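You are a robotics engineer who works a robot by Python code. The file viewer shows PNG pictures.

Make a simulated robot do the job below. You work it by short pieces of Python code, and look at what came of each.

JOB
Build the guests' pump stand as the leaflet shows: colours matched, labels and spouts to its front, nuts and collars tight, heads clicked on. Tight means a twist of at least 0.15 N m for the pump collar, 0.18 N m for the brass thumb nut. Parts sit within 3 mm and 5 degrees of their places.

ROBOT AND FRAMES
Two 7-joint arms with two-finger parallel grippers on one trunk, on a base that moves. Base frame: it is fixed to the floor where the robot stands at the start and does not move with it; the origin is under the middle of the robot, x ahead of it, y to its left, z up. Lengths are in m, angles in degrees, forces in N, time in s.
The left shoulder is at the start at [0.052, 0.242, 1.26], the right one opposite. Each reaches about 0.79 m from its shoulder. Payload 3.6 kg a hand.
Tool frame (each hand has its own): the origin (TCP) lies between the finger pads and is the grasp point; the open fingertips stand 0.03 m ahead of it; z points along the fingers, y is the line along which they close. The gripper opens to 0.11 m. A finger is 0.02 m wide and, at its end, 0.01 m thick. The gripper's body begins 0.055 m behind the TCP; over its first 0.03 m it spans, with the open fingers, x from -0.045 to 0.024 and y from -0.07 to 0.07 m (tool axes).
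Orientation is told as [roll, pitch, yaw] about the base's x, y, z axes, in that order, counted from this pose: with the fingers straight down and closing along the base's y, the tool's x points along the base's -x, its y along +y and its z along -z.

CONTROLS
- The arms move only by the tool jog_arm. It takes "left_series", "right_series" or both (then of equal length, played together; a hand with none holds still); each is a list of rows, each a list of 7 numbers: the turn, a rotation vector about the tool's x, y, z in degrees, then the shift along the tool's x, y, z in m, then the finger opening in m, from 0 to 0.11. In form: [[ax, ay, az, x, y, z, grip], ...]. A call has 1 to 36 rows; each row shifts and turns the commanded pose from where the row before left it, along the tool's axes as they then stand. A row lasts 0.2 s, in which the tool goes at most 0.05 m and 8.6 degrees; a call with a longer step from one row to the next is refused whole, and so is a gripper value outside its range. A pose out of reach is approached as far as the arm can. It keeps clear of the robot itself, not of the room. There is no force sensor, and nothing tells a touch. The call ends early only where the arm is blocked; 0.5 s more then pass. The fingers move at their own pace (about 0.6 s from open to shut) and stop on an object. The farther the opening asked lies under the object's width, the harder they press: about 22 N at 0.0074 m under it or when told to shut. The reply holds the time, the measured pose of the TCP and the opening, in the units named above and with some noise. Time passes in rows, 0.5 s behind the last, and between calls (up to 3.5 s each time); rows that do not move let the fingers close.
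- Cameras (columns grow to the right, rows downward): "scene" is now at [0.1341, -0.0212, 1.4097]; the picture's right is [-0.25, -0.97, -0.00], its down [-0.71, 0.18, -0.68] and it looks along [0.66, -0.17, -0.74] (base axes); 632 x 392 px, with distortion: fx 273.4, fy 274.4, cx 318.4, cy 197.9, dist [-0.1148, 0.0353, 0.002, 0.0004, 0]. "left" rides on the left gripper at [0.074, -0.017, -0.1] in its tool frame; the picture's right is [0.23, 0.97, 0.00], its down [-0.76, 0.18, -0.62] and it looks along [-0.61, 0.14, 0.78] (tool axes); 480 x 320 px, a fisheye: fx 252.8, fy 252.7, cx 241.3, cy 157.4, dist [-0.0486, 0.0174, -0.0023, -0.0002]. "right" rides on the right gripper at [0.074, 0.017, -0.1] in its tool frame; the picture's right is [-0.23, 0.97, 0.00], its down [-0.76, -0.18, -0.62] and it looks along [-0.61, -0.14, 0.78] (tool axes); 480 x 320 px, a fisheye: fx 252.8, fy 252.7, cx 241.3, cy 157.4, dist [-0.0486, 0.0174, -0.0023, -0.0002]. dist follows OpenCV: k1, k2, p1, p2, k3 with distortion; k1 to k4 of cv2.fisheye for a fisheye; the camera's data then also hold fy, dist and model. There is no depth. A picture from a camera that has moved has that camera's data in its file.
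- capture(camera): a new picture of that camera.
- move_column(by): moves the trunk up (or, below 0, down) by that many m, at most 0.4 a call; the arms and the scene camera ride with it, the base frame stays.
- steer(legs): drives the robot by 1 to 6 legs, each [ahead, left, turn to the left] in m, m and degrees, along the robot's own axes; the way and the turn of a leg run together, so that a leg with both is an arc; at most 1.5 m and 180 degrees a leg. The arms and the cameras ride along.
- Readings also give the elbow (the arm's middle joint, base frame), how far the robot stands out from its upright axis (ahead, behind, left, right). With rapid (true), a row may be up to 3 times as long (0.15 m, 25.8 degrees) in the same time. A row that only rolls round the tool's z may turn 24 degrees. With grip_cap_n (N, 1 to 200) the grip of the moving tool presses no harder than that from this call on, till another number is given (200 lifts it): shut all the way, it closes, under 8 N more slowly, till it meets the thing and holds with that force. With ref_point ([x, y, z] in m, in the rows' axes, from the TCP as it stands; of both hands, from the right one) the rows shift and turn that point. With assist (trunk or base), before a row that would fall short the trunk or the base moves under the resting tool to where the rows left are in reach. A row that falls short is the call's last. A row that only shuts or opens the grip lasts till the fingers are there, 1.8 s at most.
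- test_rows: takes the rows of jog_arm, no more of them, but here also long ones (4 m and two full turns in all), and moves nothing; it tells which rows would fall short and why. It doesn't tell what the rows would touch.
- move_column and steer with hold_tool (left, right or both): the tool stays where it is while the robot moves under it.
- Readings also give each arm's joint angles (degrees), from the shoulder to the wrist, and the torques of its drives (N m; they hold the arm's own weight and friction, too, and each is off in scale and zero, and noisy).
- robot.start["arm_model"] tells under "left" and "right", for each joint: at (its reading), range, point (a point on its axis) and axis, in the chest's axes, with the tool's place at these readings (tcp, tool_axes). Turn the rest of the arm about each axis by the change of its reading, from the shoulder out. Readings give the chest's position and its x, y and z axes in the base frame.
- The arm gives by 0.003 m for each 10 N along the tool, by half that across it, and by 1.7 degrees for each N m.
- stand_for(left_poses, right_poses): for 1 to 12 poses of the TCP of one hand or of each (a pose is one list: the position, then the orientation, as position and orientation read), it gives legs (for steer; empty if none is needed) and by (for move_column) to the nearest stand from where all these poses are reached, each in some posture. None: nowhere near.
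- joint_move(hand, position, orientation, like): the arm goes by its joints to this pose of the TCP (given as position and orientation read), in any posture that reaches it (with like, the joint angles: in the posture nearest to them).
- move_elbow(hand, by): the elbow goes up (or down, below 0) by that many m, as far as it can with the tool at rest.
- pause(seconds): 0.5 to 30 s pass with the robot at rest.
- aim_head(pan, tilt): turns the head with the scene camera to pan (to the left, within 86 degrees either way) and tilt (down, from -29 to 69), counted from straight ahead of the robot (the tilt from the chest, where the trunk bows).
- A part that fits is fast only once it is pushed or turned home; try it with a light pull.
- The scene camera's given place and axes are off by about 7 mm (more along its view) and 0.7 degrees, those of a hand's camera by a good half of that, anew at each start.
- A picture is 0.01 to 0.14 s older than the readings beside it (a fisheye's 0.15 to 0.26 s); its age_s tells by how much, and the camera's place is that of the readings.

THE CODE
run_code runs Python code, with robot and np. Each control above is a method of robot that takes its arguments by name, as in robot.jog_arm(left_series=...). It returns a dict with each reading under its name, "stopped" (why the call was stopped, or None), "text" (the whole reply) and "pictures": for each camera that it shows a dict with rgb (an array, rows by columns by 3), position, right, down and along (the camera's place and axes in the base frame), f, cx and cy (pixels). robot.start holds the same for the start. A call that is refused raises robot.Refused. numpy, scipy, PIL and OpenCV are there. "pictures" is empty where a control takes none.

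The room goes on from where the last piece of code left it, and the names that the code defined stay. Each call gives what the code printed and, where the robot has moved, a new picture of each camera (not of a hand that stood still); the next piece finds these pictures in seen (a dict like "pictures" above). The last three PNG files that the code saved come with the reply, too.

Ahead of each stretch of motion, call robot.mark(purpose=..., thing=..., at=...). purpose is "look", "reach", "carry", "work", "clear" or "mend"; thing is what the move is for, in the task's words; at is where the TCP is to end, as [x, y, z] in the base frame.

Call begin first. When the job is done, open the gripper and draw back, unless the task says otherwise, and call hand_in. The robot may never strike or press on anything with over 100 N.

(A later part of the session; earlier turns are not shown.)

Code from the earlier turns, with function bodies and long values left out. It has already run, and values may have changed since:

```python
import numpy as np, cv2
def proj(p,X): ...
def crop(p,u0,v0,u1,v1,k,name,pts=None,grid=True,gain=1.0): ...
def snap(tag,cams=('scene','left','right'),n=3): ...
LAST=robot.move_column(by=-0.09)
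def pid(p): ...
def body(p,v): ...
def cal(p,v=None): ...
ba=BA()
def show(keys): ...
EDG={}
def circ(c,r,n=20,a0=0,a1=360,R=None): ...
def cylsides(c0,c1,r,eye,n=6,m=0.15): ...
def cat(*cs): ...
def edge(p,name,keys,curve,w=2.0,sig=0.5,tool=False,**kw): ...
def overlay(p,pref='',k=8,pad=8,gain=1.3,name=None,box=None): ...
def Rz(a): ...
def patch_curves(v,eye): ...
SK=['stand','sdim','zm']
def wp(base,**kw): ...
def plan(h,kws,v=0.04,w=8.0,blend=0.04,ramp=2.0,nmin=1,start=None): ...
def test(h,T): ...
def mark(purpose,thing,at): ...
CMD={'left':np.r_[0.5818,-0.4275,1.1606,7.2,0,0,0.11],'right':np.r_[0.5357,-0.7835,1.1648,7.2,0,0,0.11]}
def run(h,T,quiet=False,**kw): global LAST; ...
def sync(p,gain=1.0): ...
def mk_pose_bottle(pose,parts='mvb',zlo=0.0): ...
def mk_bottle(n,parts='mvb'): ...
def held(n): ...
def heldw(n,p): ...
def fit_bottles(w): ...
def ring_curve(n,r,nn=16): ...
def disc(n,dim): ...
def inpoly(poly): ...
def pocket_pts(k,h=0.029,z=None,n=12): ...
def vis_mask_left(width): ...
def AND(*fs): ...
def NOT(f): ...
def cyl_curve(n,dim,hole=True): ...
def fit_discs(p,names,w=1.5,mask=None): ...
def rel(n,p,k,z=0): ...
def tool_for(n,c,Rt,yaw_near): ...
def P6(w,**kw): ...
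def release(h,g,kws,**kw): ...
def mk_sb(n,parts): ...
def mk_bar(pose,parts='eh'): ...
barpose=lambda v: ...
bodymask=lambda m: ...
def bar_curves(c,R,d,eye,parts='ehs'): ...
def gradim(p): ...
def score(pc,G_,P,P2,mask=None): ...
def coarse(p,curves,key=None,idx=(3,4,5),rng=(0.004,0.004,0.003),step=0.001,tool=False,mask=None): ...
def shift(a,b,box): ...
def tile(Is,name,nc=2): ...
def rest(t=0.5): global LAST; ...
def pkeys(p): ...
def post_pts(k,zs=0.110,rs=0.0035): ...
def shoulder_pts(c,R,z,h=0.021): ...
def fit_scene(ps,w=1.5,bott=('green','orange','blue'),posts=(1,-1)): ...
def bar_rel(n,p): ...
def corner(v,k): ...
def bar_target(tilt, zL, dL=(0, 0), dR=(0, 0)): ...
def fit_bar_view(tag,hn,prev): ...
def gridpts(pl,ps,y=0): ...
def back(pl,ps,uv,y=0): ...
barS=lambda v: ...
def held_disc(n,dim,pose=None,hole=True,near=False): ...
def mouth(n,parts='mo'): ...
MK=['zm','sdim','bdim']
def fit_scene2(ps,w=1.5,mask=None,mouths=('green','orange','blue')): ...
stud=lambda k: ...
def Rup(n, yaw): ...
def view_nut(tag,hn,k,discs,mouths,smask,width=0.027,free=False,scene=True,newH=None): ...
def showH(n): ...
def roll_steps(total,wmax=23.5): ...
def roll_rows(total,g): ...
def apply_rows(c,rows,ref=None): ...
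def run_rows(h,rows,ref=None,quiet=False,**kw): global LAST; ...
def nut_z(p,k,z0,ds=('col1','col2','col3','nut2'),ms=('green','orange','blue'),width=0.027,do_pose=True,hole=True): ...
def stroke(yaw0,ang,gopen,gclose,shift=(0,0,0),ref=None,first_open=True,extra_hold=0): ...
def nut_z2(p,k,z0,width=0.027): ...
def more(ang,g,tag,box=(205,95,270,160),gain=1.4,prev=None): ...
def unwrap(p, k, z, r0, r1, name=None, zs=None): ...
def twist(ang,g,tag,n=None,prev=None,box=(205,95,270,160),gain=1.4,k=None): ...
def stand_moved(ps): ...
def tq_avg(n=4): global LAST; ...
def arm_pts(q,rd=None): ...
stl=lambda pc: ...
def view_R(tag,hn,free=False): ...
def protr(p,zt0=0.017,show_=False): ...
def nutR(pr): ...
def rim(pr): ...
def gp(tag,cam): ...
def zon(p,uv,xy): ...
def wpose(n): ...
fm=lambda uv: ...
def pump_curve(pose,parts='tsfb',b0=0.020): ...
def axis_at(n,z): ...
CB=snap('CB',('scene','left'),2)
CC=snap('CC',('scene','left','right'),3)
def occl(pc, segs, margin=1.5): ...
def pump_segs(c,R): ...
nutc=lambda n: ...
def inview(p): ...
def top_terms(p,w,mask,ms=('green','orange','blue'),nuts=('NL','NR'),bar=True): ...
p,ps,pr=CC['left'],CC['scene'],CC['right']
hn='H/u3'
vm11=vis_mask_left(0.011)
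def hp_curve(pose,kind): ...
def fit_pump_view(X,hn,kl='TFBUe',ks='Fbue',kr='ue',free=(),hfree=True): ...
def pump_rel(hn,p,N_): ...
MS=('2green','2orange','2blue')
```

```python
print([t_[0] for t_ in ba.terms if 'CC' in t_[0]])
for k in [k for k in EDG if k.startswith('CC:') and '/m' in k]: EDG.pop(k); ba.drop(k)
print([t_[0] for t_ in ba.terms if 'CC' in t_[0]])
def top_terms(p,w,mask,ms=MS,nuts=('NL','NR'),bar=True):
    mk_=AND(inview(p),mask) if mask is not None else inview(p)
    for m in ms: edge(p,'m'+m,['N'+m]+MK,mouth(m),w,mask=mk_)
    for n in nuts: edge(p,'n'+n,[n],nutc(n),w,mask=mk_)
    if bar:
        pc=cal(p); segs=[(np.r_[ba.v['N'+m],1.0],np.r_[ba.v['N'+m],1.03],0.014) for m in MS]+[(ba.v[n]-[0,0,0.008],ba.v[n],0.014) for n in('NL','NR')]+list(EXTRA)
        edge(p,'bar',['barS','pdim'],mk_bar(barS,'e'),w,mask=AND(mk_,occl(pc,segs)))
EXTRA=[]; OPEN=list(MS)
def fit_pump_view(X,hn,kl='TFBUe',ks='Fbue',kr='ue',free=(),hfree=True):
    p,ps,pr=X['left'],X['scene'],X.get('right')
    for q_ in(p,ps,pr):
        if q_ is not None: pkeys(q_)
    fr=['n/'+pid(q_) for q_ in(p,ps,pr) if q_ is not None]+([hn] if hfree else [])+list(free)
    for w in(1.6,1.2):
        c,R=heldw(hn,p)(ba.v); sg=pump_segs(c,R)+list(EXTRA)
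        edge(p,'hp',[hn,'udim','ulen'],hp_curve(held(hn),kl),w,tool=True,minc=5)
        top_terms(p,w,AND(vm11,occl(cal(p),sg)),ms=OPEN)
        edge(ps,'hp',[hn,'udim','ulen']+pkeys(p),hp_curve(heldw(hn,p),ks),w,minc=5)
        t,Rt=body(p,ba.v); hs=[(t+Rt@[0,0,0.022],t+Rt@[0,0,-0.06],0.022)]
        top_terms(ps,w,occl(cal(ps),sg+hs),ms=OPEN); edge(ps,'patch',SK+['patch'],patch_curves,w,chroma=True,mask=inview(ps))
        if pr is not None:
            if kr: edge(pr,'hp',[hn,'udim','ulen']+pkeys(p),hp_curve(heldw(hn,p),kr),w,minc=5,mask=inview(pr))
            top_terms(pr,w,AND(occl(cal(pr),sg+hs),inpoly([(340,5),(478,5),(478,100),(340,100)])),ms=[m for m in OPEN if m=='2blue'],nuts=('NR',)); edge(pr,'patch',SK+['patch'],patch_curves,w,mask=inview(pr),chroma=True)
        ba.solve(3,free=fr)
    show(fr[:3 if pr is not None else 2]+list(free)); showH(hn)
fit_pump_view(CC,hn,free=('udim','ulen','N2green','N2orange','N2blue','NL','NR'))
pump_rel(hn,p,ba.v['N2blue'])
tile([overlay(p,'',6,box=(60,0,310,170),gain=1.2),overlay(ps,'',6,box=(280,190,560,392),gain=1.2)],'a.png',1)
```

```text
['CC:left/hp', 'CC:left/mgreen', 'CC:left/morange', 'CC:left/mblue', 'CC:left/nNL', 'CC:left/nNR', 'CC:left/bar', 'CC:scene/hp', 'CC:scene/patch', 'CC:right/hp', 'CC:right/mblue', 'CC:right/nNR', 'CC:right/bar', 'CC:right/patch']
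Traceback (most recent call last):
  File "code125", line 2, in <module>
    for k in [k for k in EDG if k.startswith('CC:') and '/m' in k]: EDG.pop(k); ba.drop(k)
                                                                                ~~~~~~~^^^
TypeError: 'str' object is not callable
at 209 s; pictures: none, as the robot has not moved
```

```python
def dropt(fn):
    ba.terms[:]=[t_ for t_ in ba.terms if not fn(t_[0])]
    for k in [k for k in EDG if fn(k)]: EDG.pop(k)
dropt(lambda k:k.startswith('CC:') and '/m' in k)
def top_terms(p,w,mask,ms=MS,nuts=('NL','NR'),bar=True):
    mk_=AND(inview(p),mask) if mask is not None else inview(p)
    for m in ms: edge(p,'m'+m,['N'+m]+MK,mouth(m),w,mask=mk_)
    for n in nuts: edge(p,'n'+n,[n],nutc(n),w,mask=mk_)
    if bar:
        pc=cal(p); segs=[(np.r_[ba.v['N'+m],1.0],np.r_[ba.v['N'+m],1.03],0.014) for m in MS]+[(ba.v[n]-[0,0,0.008],ba.v[n],0.014) for n in('NL','NR')]+list(EXTRA)
        edge(p,'bar',['barS','pdim'],mk_bar(barS,'e'),w,mask=AND(mk_,occl(pc,segs)))
EXTRA=[]; OPEN=list(MS)
def fit_pump_view(X,hn,kl='TFBUe',ks='Fbue',kr='ue',free=(),hfree=True):
    p,ps,pr=X['left'],X['scene'],X.get('right')
    for q_ in(p,ps,pr):
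        if q_ is not None: pkeys(q_)
    fr=['n/'+pid(q_) for q_ in(p,ps,pr) if q_ is not None]+([hn] if hfree else [])+list(free)
    for w in(1.6,1.2):
        c,R=heldw(hn,p)(ba.v); sg=pump_segs(c,R)+list(EXTRA)
        edge(p,'hp',[hn,'udim','ulen'],hp_curve(held(hn),kl),w,tool=True,minc=5)
        top_terms(p,w,AND(vm11,occl(cal(p),sg)),ms=OPEN)
        edge(ps,'hp',[hn,'udim','ulen']+pkeys(p),hp_curve(heldw(hn,p),ks),w,minc=5)
        t,Rt=body(p,ba.v); hs=[(t+Rt@[0,0,0.022],t+Rt@[0,0,-0.06],0.022)]
        top_terms(ps,w,occl(cal(ps),sg+hs),ms=OPEN); edge(ps,'patch',SK+['patch'],patch_curves,w,chroma=True,mask=inview(ps))
        if pr is not None:
            if kr: edge(pr,'hp',[hn,'udim','ulen']+pkeys(p),hp_curve(heldw(hn,p),kr),w,minc=5,mask=inview(pr))
            top_terms(pr,w,AND(occl(cal(pr),sg+hs),inpoly([(340,5),(478,5),(478,100),(340,100)])),ms=[m for m in OPEN if m=='2blue'],nuts=('NR',)); edge(pr,'patch',SK+['patch'],patch_curves,w,mask=inview(pr),chroma=True)
        ba.solve(3,free=fr)
    show(fr[:3 if pr is not None else 2]+list(free)); showH(hn)
fit_pump_view(CC,hn,free=('udim','ulen','N2green','N2orange','N2blue','NL','NR'))
pump_rel(hn,p,ba.v['N2blue'])
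tile([overlay(p,'',6,box=(60,0,310,170),gain=1.2),overlay(ps,'',6,box=(280,190,560,392),gain=1.2)],'a.png',1)
```

```text
n/CC:left [-0.0917 -0.0296  0.0246] [ 0.5527 -0.537   1.0606] +- [0.07 0.09 0.05] [0.3 0.3 0.3]
n/CC:scene [ 0.0158  0.0137 -0.0059] [ 0.4558 -0.2768  0.9851] +- [0.05 0.06 0.05] [0.4 0.4 0.3]
n/CC:right [-0.0088  0.0701  0.0775] [-0.2985 -0.1047  0.8068] +- [0.07 0.08 0.07] [0.4 0.4 0.5]
udim [0.0057 0.0297 0.0133 0.0013 0.0097 0.0298 0.0037] [0.  0.2 0.1 0.3 0.1 3.  0.1]
ulen [0.1377] [0.5]
N2green [ 0.5486 -0.3934] [0.1 0.2]
N2orange [ 0.5566 -0.4625] [0.1 0.2]
N2blue [ 0.5631 -0.5331] [0.1 0.2]
NL [ 0.5427 -0.3337  1.0228] [0.2 0.3 0.3]
NR [ 0.5695 -0.5926  1.023 ] [0.2 0.2 0.2]
H/u3 deg [ 0.13 -0.81  0.  ] mm [ 0.62 -0.03  3.61]
tip [ 1.55  1.79 22.48]
body end [ 2.05  2.   92.47]
flange [  2.31   2.11 129.47]
tilt deg [0.41 0.17]
at 209 s; pictures: a.png
```

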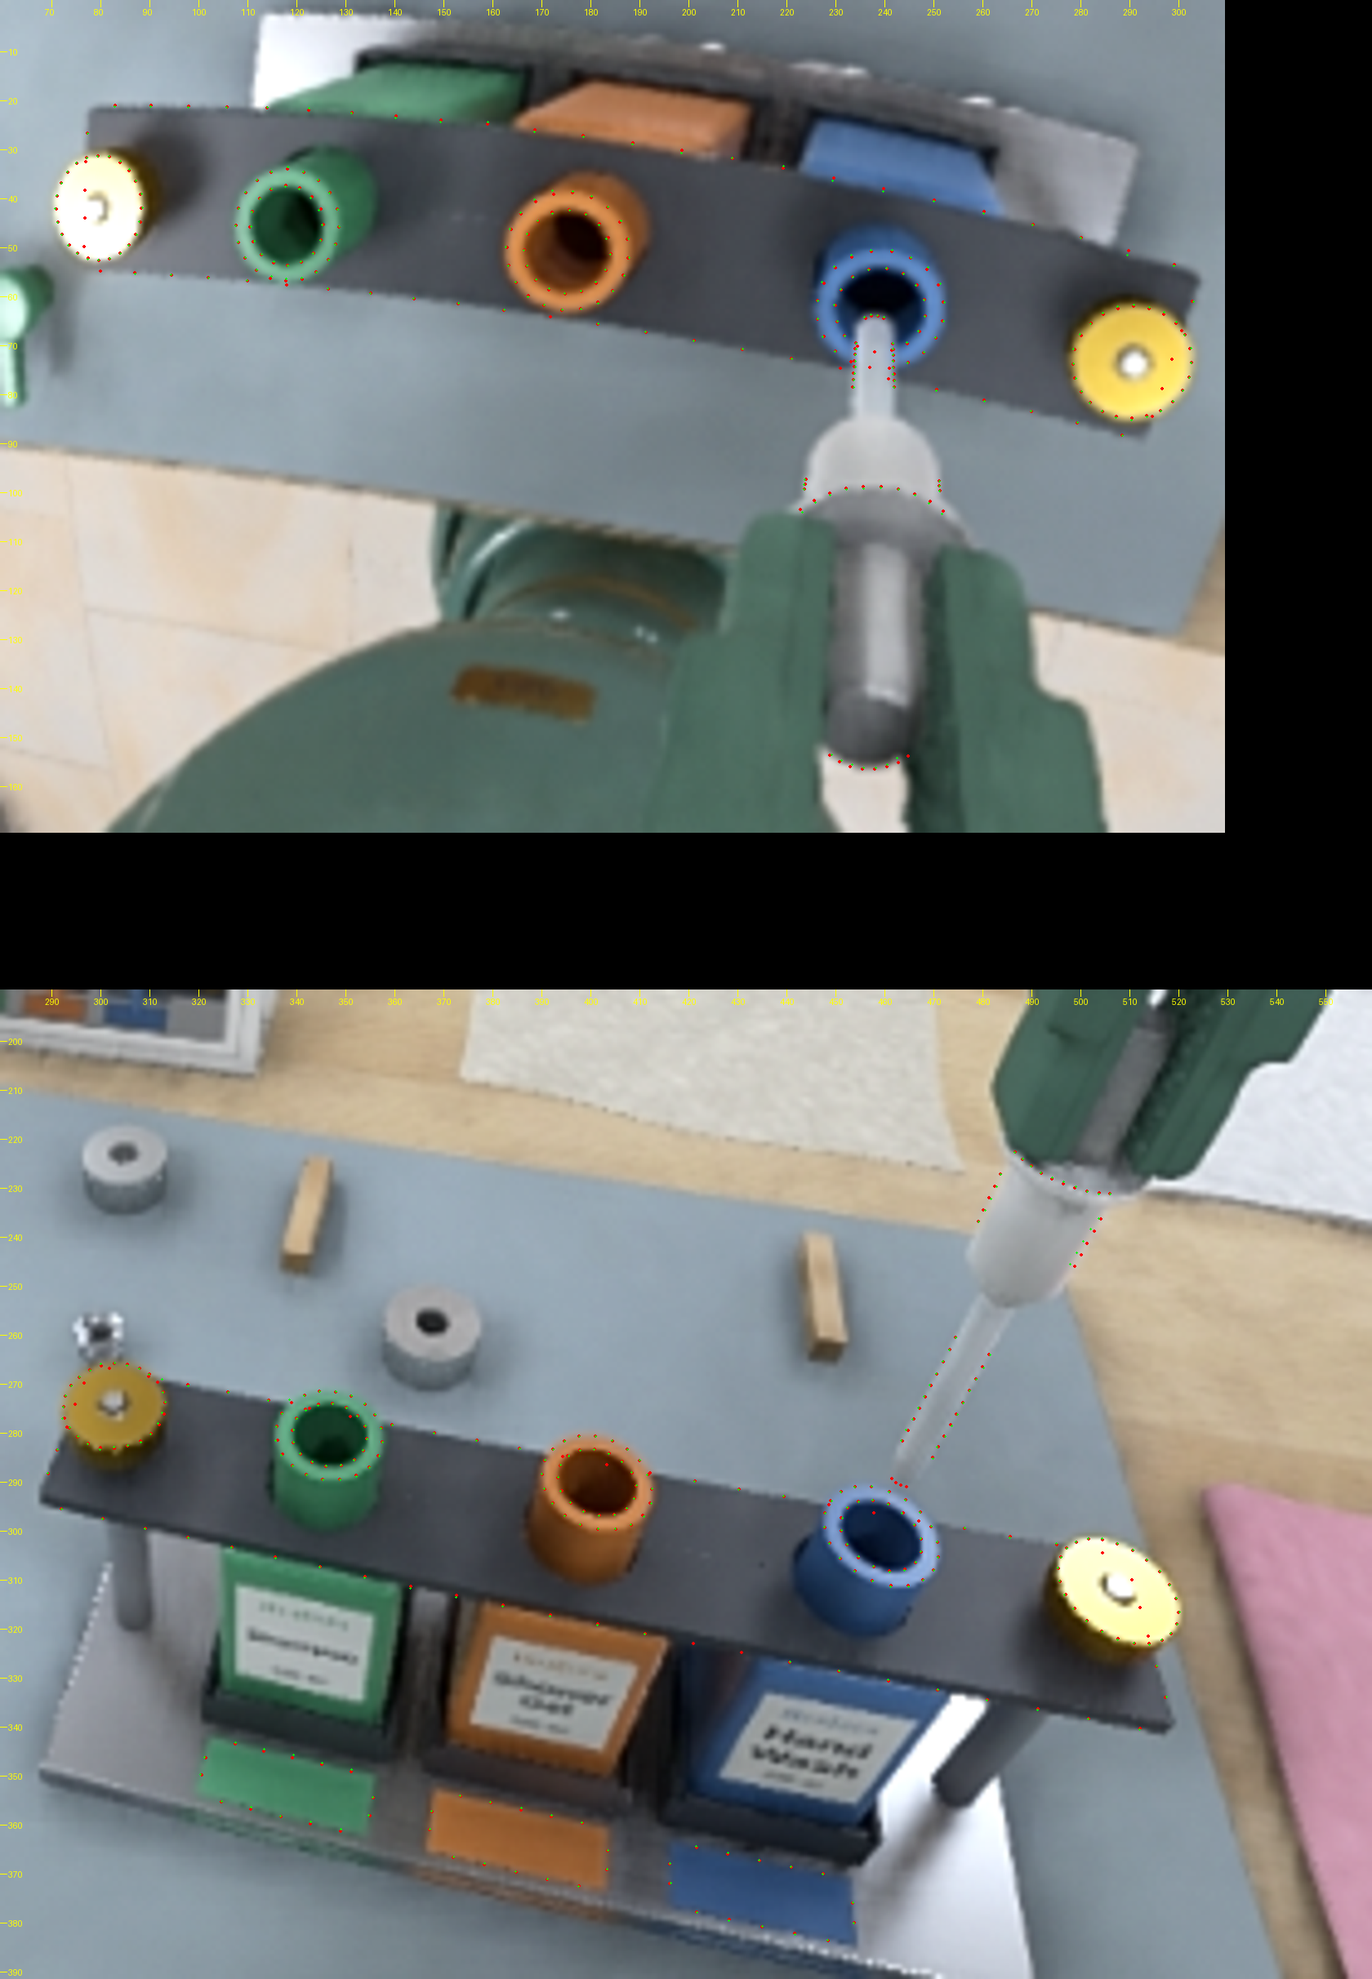

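```python
sync(p)
def pump_tool(hn,N_,zfl,yaw=-174):
    # tool pose that puts the held pump plumb over the neck with its stem top at zfl+0.031
    ch,Rh=held(hn)(ba.v); Rt=Rz(np.radians(yaw)) if abs(Rz(np.pi/2)[1,0]-1)<1e-6 else Rz(yaw)
    return tool_for(hn,np.r_[N_,zfl+0.031],Rt,yaw)
tg=pump_tool(hn,ba.v['N2blue'],1.030); print(tg)
T=plan('left',[dict(p=[tg[0],tg[1],tg[2]+0.105],yaw=tg[3],pitch=tg[4],roll=tg[5]),dict(z=tg[2]+0.045)],v=0.025,blend=0.01)
print(len(T)); run('left',T); rest()
CD=snap('CD',('scene','left','right'),2)
fit_pump_view(CD,hn,kl='TFB',ks='Fb',kr='b'); p=CD['left']
pump_rel(hn,p,ba.v['N2blue'])
tile([overlay(p,'',8,box=(190,50,290,170),gain=1.2),overlay(CD['scene'],'',10,box=(430,245,520,330),gain=1.2)],'a.png',2)
```

```text
sync mm [2.1 2.2 2.1] deg(y,p,r) [ 0.25  0.38 -0.  ]
[   0.5624   -0.5332    1.0646 -174.0009    0.8058   -0.1253]
6
t210.5 left cmd [ 0.5624 -0.5332  1.1096] [-174.     0.8   -0.1] err mm [-0.3 -0.4 -0.8] deg [-0.2  0.4  0.2] w 0.011 stop None
    q [127.2, -5.1, -94.9, 87.3, 149.5, -102.0, -59.3] tq [12.26, 0.72, 4.54, -3.14, -0.02, 0.11, 0.24] chest z 1.1733 elb [0.4994, -0.2513, 1.314]
t211.0 left cmd [ 0.5624 -0.5332  1.1096] [-174.     0.8   -0.1] err mm [-0.3 -0.4 -0.7] deg [-0.2  0.4  0.2] w 0.011 stop None
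    q [127.2, -5.2, -94.8, 87.3, 149.6, -102.0, -59.3] tq [12.87, 0.87, 4.43, -3.23, 0.07, 0.01, 0.27] chest z 1.1733 elb [0.4994, -0.2513, 1.314]
n/CD:left [ 0.0372 -0.0796 -0.0005] [ 1.0989 -0.329   0.0257] +- [0.06 0.09 0.04] [0.1 0.1 0.1]
n/CD:scene [-0.0004  0.0299 -0.0123] [ 0.5817 -0.0901  0.9429] +- [0.05 0.05 0.05] [0.4 0.4 0.3]
n/CD:right [-0.0277  0.0618  0.1059] [-0.1237  0.169   0.5721] +- [0.07 0.07 0.07] [0.4 0.4 0.5]
H/u3 deg [ 0.08 -0.85  0.  ] mm [0.63 0.04 3.61]
tip [ -0.15  -0.77 -63.16]
body end [ 0.36 -0.68  6.84]
flange [ 0.64 -0.64 43.84]
tilt deg [0.42 0.07]
at 211 s; pictures: scene, left, a.png
```

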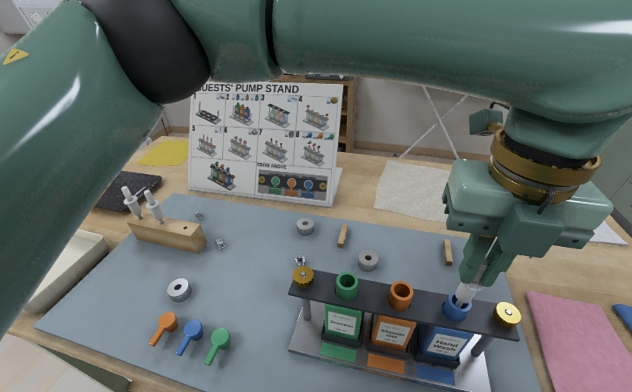

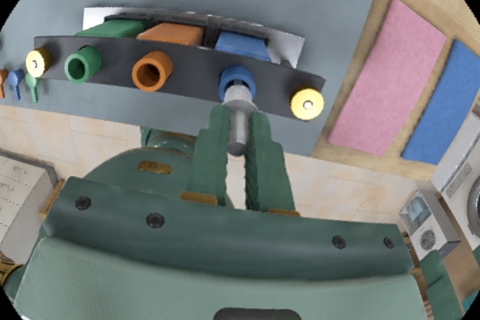

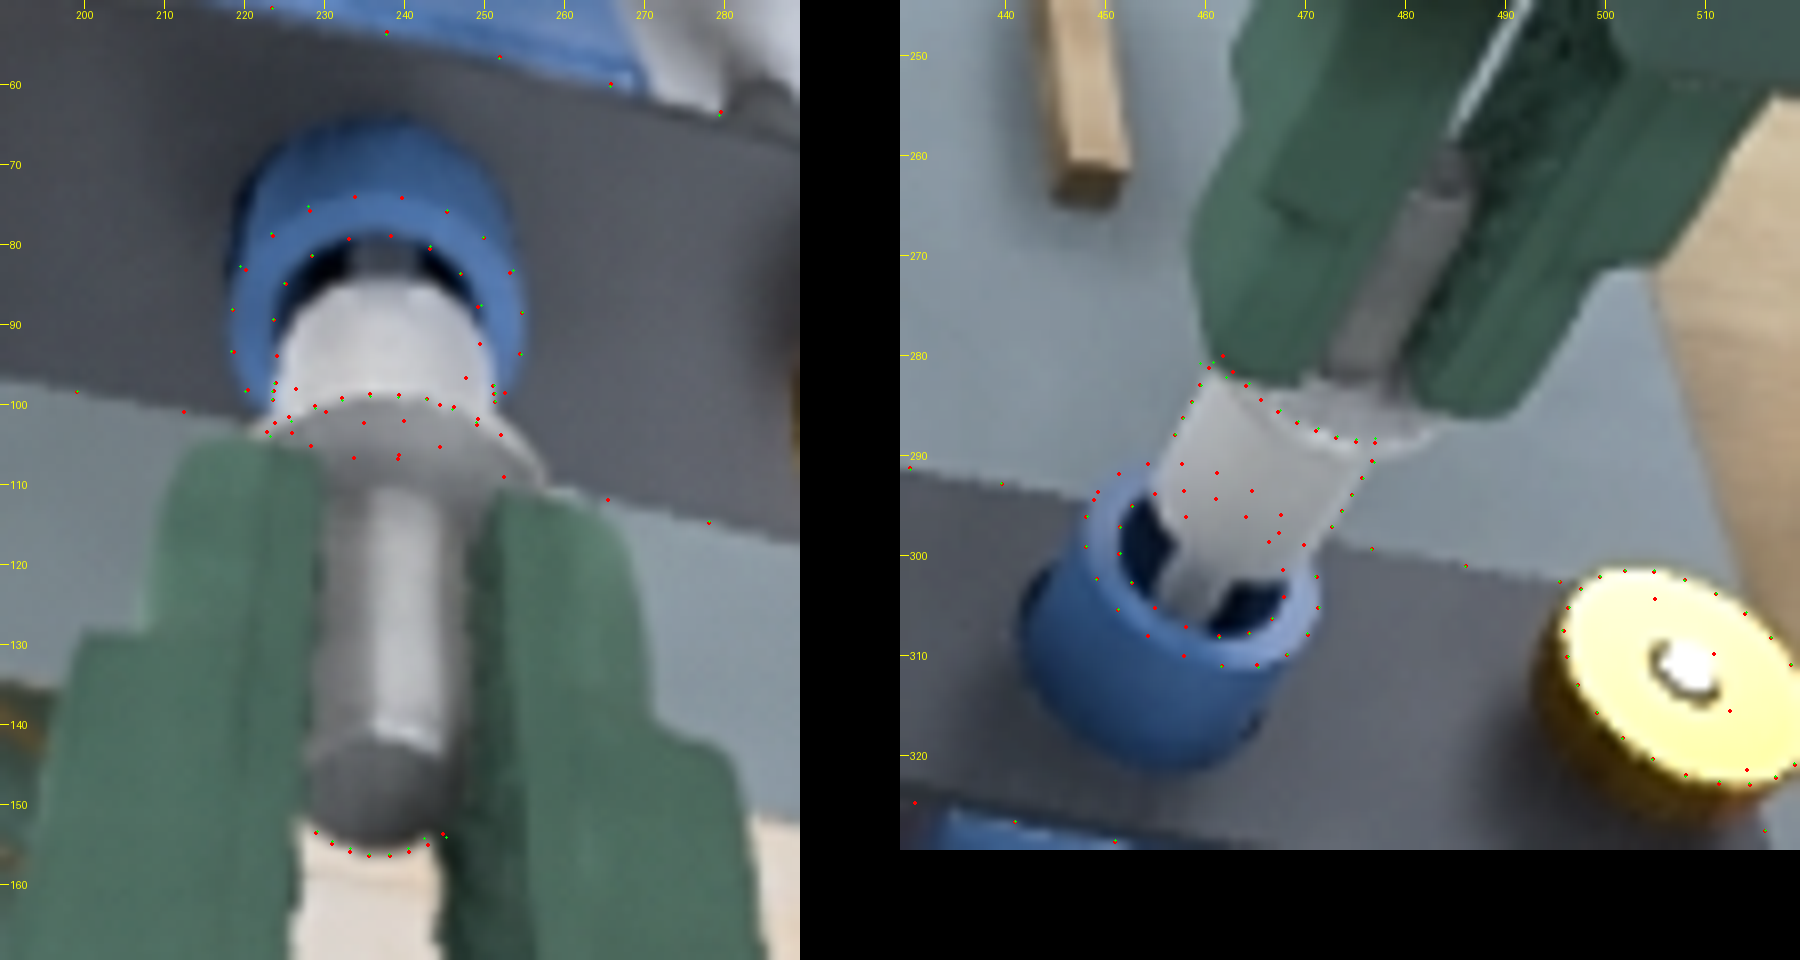

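```python
sync(p)
tg=pump_tool(hn,ba.v['N2blue'],1.030); c=CMD['left'].copy(); print(tg)
def at(dz): return np.r_[tg[0],tg[1],tg[2]+dz,tg[3:6],c[6]]
run('left',np.array([at(z) for z in(0.041,0.037,0.032,0.026)]))
e=LAST['left_position'][2]-CMD['left'][2]
if e<0.0015:
    run('left',np.array([at(z) for z in(0.019,0.011,0.005,0.0015,-0.0005)]))
rest()
CE=snap('CE',('scene','left','right'),2)
tile([crop(CE['left'],190,50,290,170,8,None,gain=1.2),crop(CE['scene'],430,255,520,335,10,None,gain=1.2)],'a.png',2)
```

```text
sync mm [ 0.9 -0.5 -1.2] deg(y,p,r) [ 0.21 -0.38  0.07]
[   0.5624   -0.5331    1.0646 -174.0006    0.8486   -0.0839]
t212.1 left cmd [ 0.5624 -0.5331  1.0906] [-174.     0.8   -0.1] err mm [-1.2  0.3 -0.2] deg [-0.2 -0.3 -0.2] w 0.011 stop None
    q [125.4, -5.0, -95.6, 89.6, 145.9, -99.8, -58.8] tq [12.56, 0.18, 4.35, -3.51, 0.07, -0.02, 0.24] chest z 1.1732 elb [0.5017, -0.251, 1.3005]
t213.3 left cmd [ 0.5624 -0.5331  1.0641] [-174.     0.8   -0.1] err mm [-0.4 -1.9  2.4] deg [-0.1 -0.4 -0.2] w 0.011 stop None
    q [122.7, -5.3, -96.8, 91.0, 142.0, -97.6, -58.4] tq [10.27, -0.87, 3.67, -1.85, 0.32, 0.5, 0.23] chest z 1.1733 elb [0.509, -0.2493, 1.2883]
t213.8 left cmd [ 0.5624 -0.5331  1.0641] [-174.     0.8   -0.1] err mm [-0.4 -1.9  2.3] deg [-0.2 -0.3 -0.2] w 0.011 stop None
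    q [122.6, -5.3, -96.8, 90.9, 142.0, -97.6, -58.4] tq [10.9, -1.09, 3.75, -1.87, 0.31, 0.37, 0.24] chest z 1.1733 elb [0.5057, -0.2481, 1.2863]
at 214 s; pictures: scene, left, a.png
```

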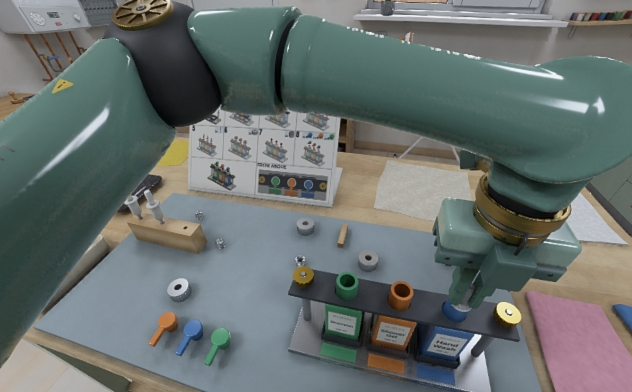

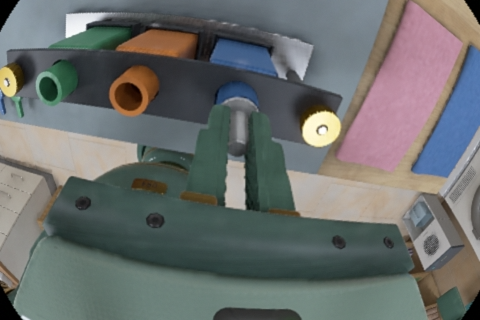

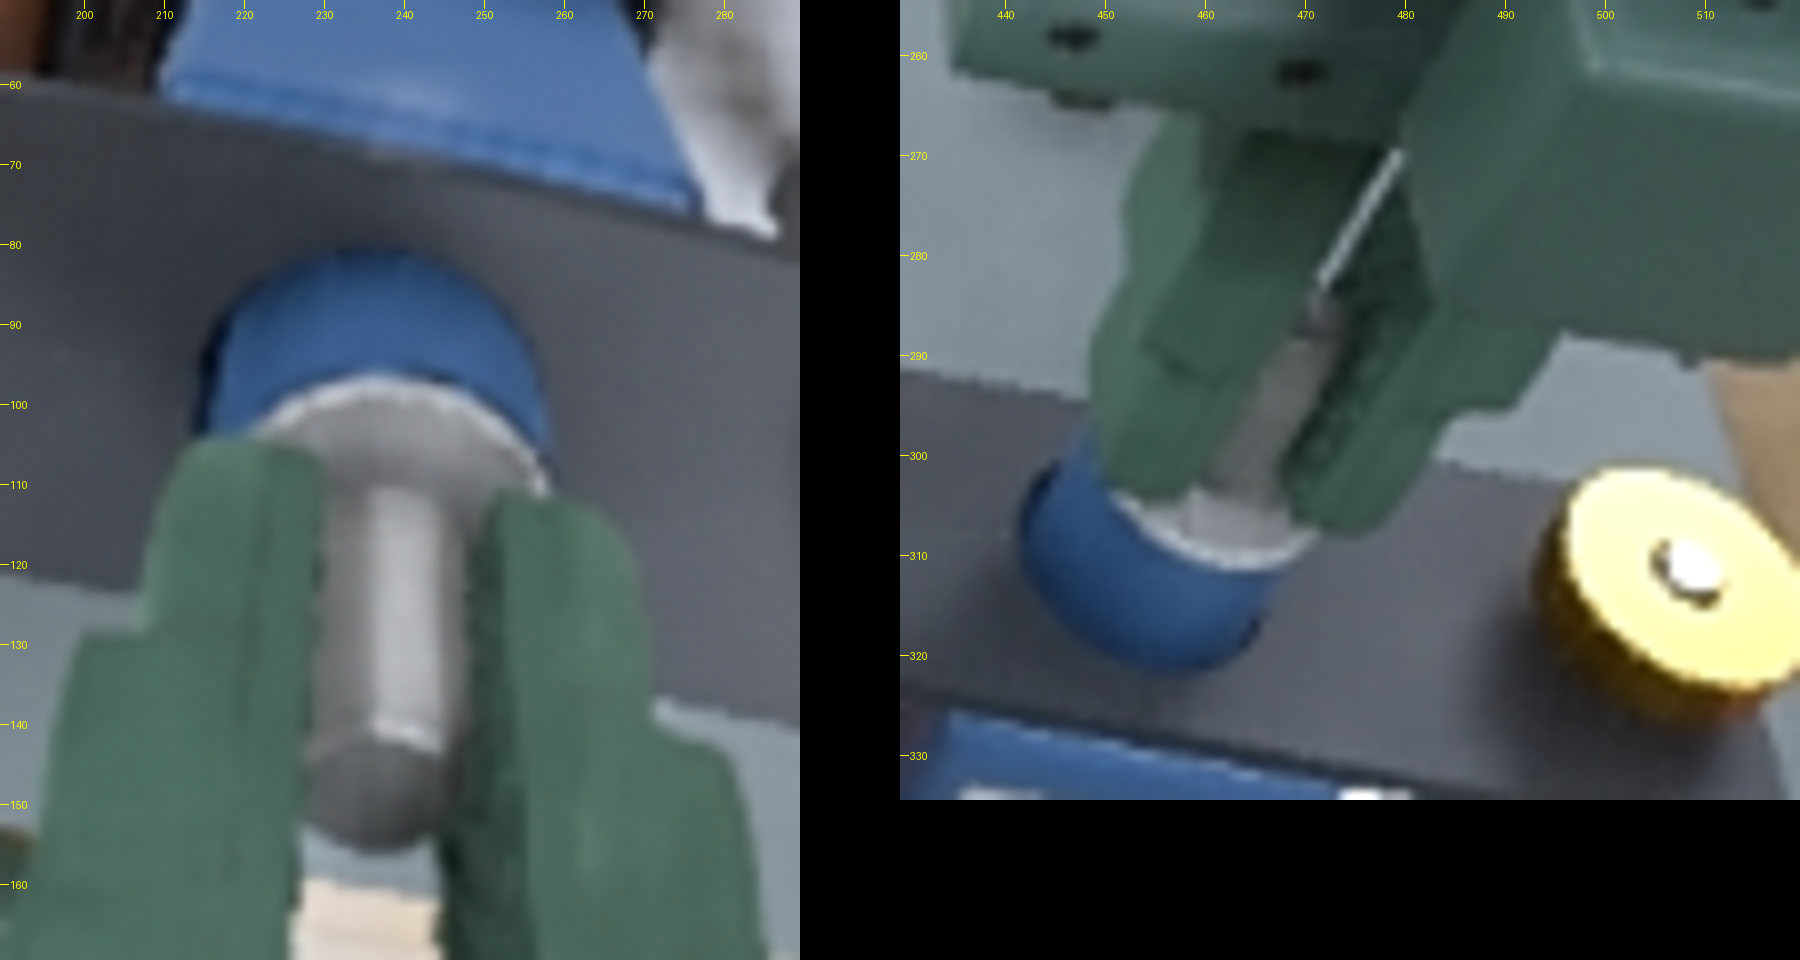

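```python
OPEN=['2green','2orange']
fit_pump_view(CE,hn,kl='T',ks='F',kr='',hfree=False); p=CE['left']
pump_rel(hn,p,ba.v['N2blue']); print(body(p,ba.v)[0])
c,R=heldw(hn,p)(ba.v)
def arcs(q_,z,r): 
    e=cal(q_)['position']-np.r_[ba.v['N2blue'],z]; az=np.degrees(np.arctan2(e[1],e[0])); return proj(cal(q_),circ(np.r_[ba.v['N2blue'],z],r,14,az-70,az+70)[0])
tile([crop(q_,*bx,k_,None,gain=1.3,pts=np.vstack([arcs(q_,1.030,0.0138),arcs(q_,c[2]-0.0297,0.0133)])) for q_,bx,k_ in((p,(212,85,262,120),18),(CE['scene'],(443,295,478,320),25),(CE['right'],(430,65,465,100),25))],'a.png',2)
```

```text
n/CE:left [ 0.1446 -0.0681 -0.0113] [0.8912 0.4164 0.0186] +- [0.06 0.09 0.04] [0.1 0.1 0.1]
n/CE:scene [-0.0009  0.0533 -0.005 ] [ 0.7487 -0.1217  1.0782] +- [0.05 0.06 0.05] [0.4 0.4 0.3]
n/CE:right [-0.0374  0.0565  0.1014] [-0.1183  0.1759  0.4678] +- [0.07 0.08 0.07] [0.4 0.4 0.5]
H/u3 deg [ 0.08 -0.85  0.  ] mm [0.63 0.04 3.61]
tip [   0.13   -0.49 -105.15]
body end [ -0.24  -0.57 -35.15]
flange [-0.44 -0.62  1.85]
tilt deg [-0.3  -0.07]
[ 0.5618 -0.5338  1.0664]
at 214 s; pictures: a.png
```

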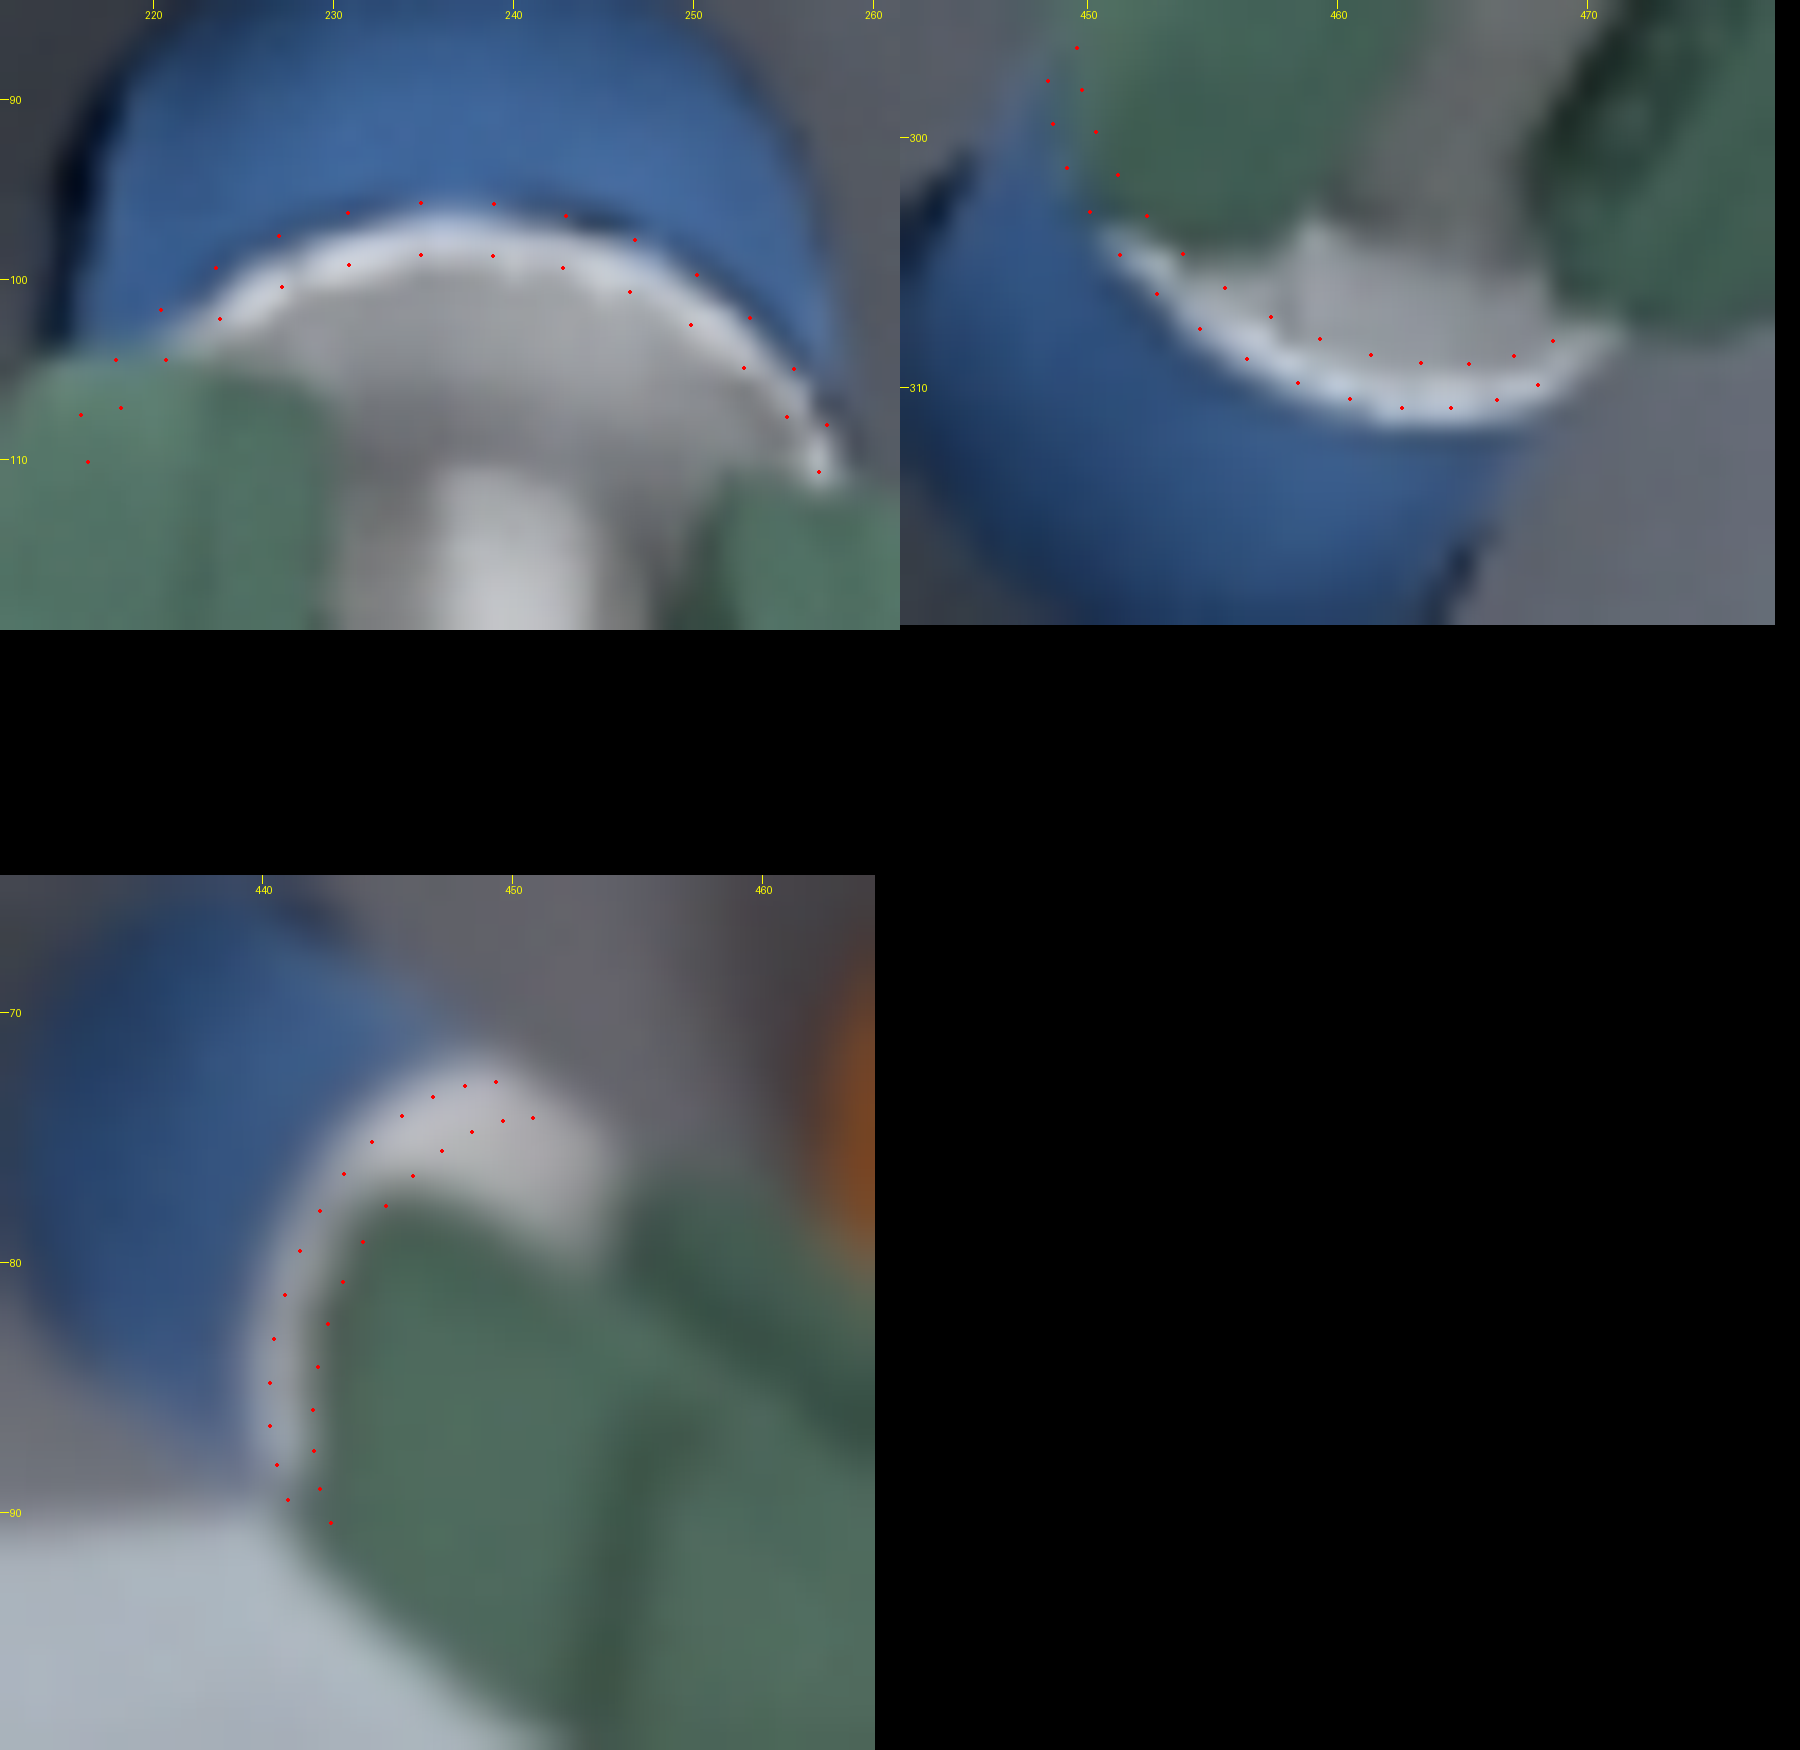

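```python
def goto_pump(n,name):
    u=ba.v[n][3:]; st=wp(CMD['left'],g=0.032)
    kws=[dict(z=1.115),dict(p=[u[0],u[1],1.105],yaw=-174,pitch=0,roll=0),dict(z=1.075)]
    T=np.vstack([st,plan('left',kws,start=st,v=0.048,w=8.0,blend=0.025)])
    print(len(T),test('left',T),T[:4,:3].round(4).tolist())
    mark('reach',name,[u[0],u[1],1.037]); run('left',T); rest()
def fit_rack(X,ns):
    p=X['left']; pkeys(p); vm_=AND(vis_mask_left(0.032),inview(p))
    coarse(p,[pump_curve(wpose(n),'tsf') for n in ns]+[cyl_curve('col1','cdim')],rng=(0.002,0.002,0.002),mask=vm_)
    for w in(1.6,1.2):
        for n in ns: edge(p,n,[n,'udim'],pump_curve(wpose(n)),w,mask=vm_,minc=5)
        fit_discs(p,['col1','col2','col3'],w,mask=vm_)
        ba.solve(3,free=['n/'+pid(p)])
    show(['n/'+pid(p)]); t,R=body(p,ba.v); print('tcp',t,'stem top in tool',(R.T@(ba.v[ns[0]][3:]-t)*1000).round(1))
    tile([overlay(p,'',5,box=(100,20,460,170),gain=1.1)],'a.png',1)
EXTRA=[(np.r_[ba.v['N2blue'],1.03],np.r_[ba.v['N2blue'],1.063],0.006),(np.r_[ba.v['N2blue'],1.031],np.r_[ba.v['N2blue'],1.033],0.0135)]
goto_pump('U2','second pump')
CF=snap('CF',('scene','left'),2); fit_rack(CF,['U2','U1'])
```

```text
16 every row is in reach [[0.5624, -0.5331, 1.0641], [0.5624, -0.5331, 1.0761], [0.563, -0.5254, 1.1099], [0.5666, -0.4786, 1.114]]
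t217.7 left cmd [0.6048 0.0248 1.075 ] [-174.    0.    0.] err mm [-0.5 -1.8 -3.3] deg [-0.1 -0.4 -0.3] w 0.032 stop None
    q [116.4, 68.6, -95.2, 89.7, 139.9, -124.7, -116.3] tq [11.19, -5.96, 5.25, -0.37, 0.0, 0.09, 0.27] chest z 1.1708 elb [0.3198, 0.0678, 1.2087]
t218.2 left cmd [0.6048 0.0248 1.075 ] [-174.    0.    0.] err mm [-0.4 -1.8 -3.2] deg [-0.1 -0.4 -0.2] w 0.032 stop None
    q [116.4, 68.6, -95.2, 89.7, 139.8, -124.7, -116.2] tq [11.28, -6.52, 5.46, -0.6, 0.03, 0.03, 0.26] chest z 1.1708 elb [0.3198, 0.0678, 1.2087]
coarse n/CF:left [ 1. -1.  1.]
n/CF:left [ 0.0982  0.0511 -0.0121] [ 0.4718 -0.869   0.6769] +- [0.05 0.08 0.04] [0.2 0.1 0.2]
tcp [0.6046 0.0242 1.0727] stem top in tool [ 0.  -0.6 40.4]
at 218 s; pictures: scene, left, a.png
```

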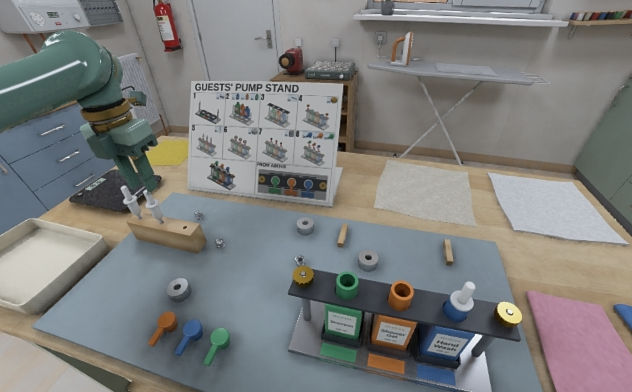

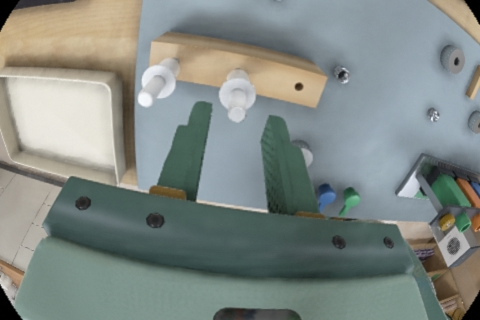

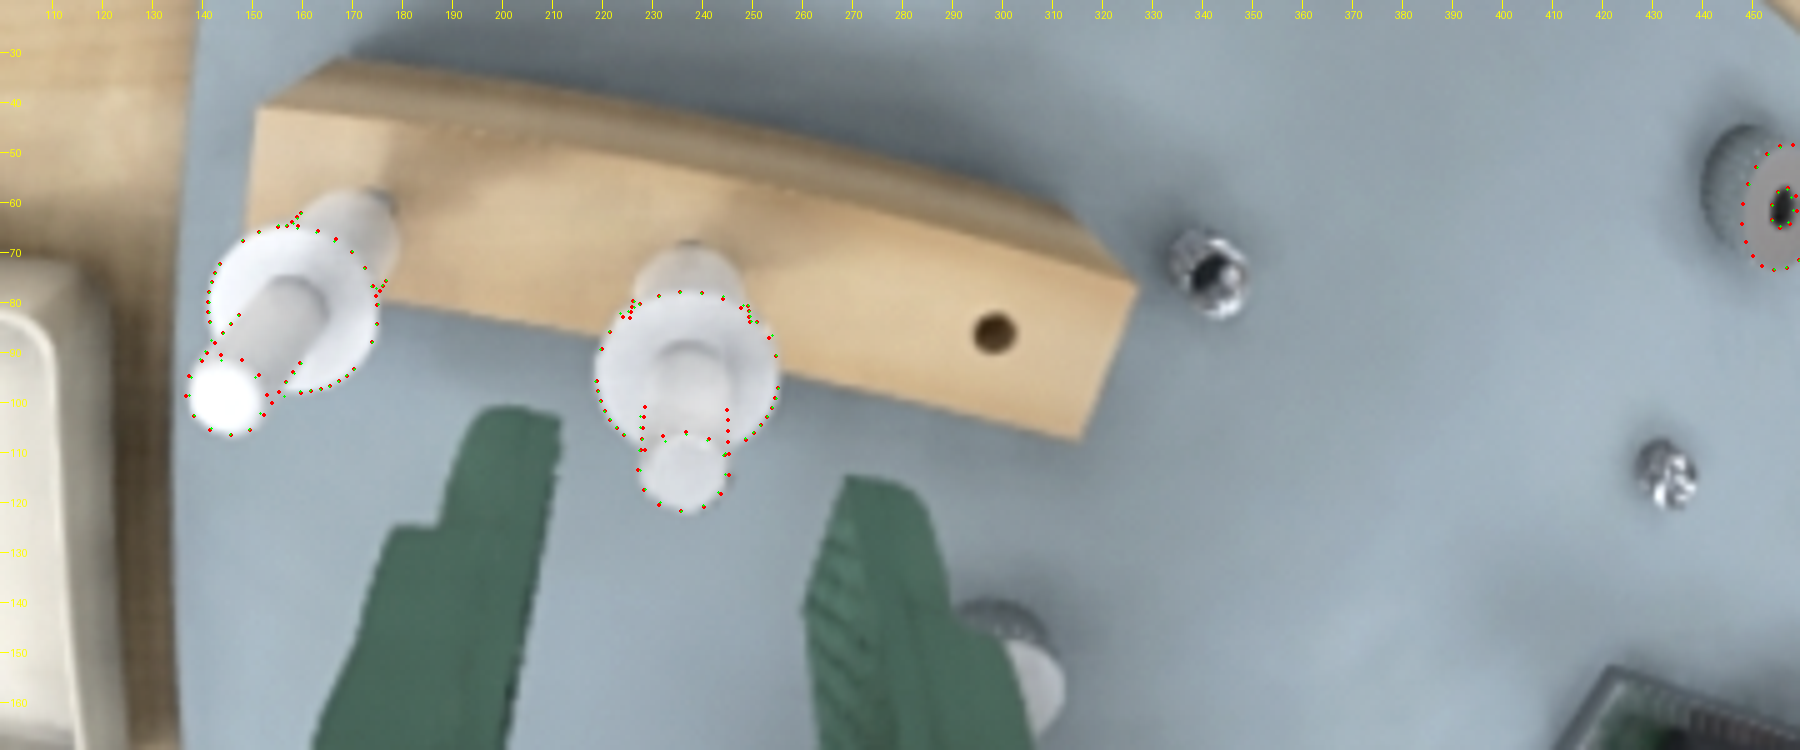

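```python
def grip_pump(n,p):
    sync(p); g3=axis_at(n,1.018)
    T=plan('left',[dict(p=[g3[0],g3[1],1.055],yaw=-174,pitch=0,roll=0),dict(z=1.037,g=0.028)],v=0.016,blend=0.008)
    T=np.vstack([T,wp(T[-1],g=0.003)]); run('left',T)
grip_pump('U2',CF['left'])
CG=snap('CG',('scene','left'),2)
tile([crop(x['left'],200,70,280,170,8,None,gain=1.2) for x in(CB,CG)],'a.png')
```

```text
sync mm [-0.2 -0.6 -2.3] deg(y,p,r) [-0.19  0.4  -0.02]
t219.9 left cmd [0.6048 0.0247 1.037 ] [-174.    0.    0.] err mm [0.2 1.2 1.2] deg [-0.1  0.3  0. ] w 0.011 stop None
    q [111.1, 69.2, -94.6, 90.4, 134.8, -119.1, -119.3] tq [10.94, -5.63, 4.97, -0.67, 0.13, -0.06, 0.28] chest z 1.1708 elb [0.3221, 0.0692, 1.1924]
at 220 s; pictures: scene, left, a.png
```

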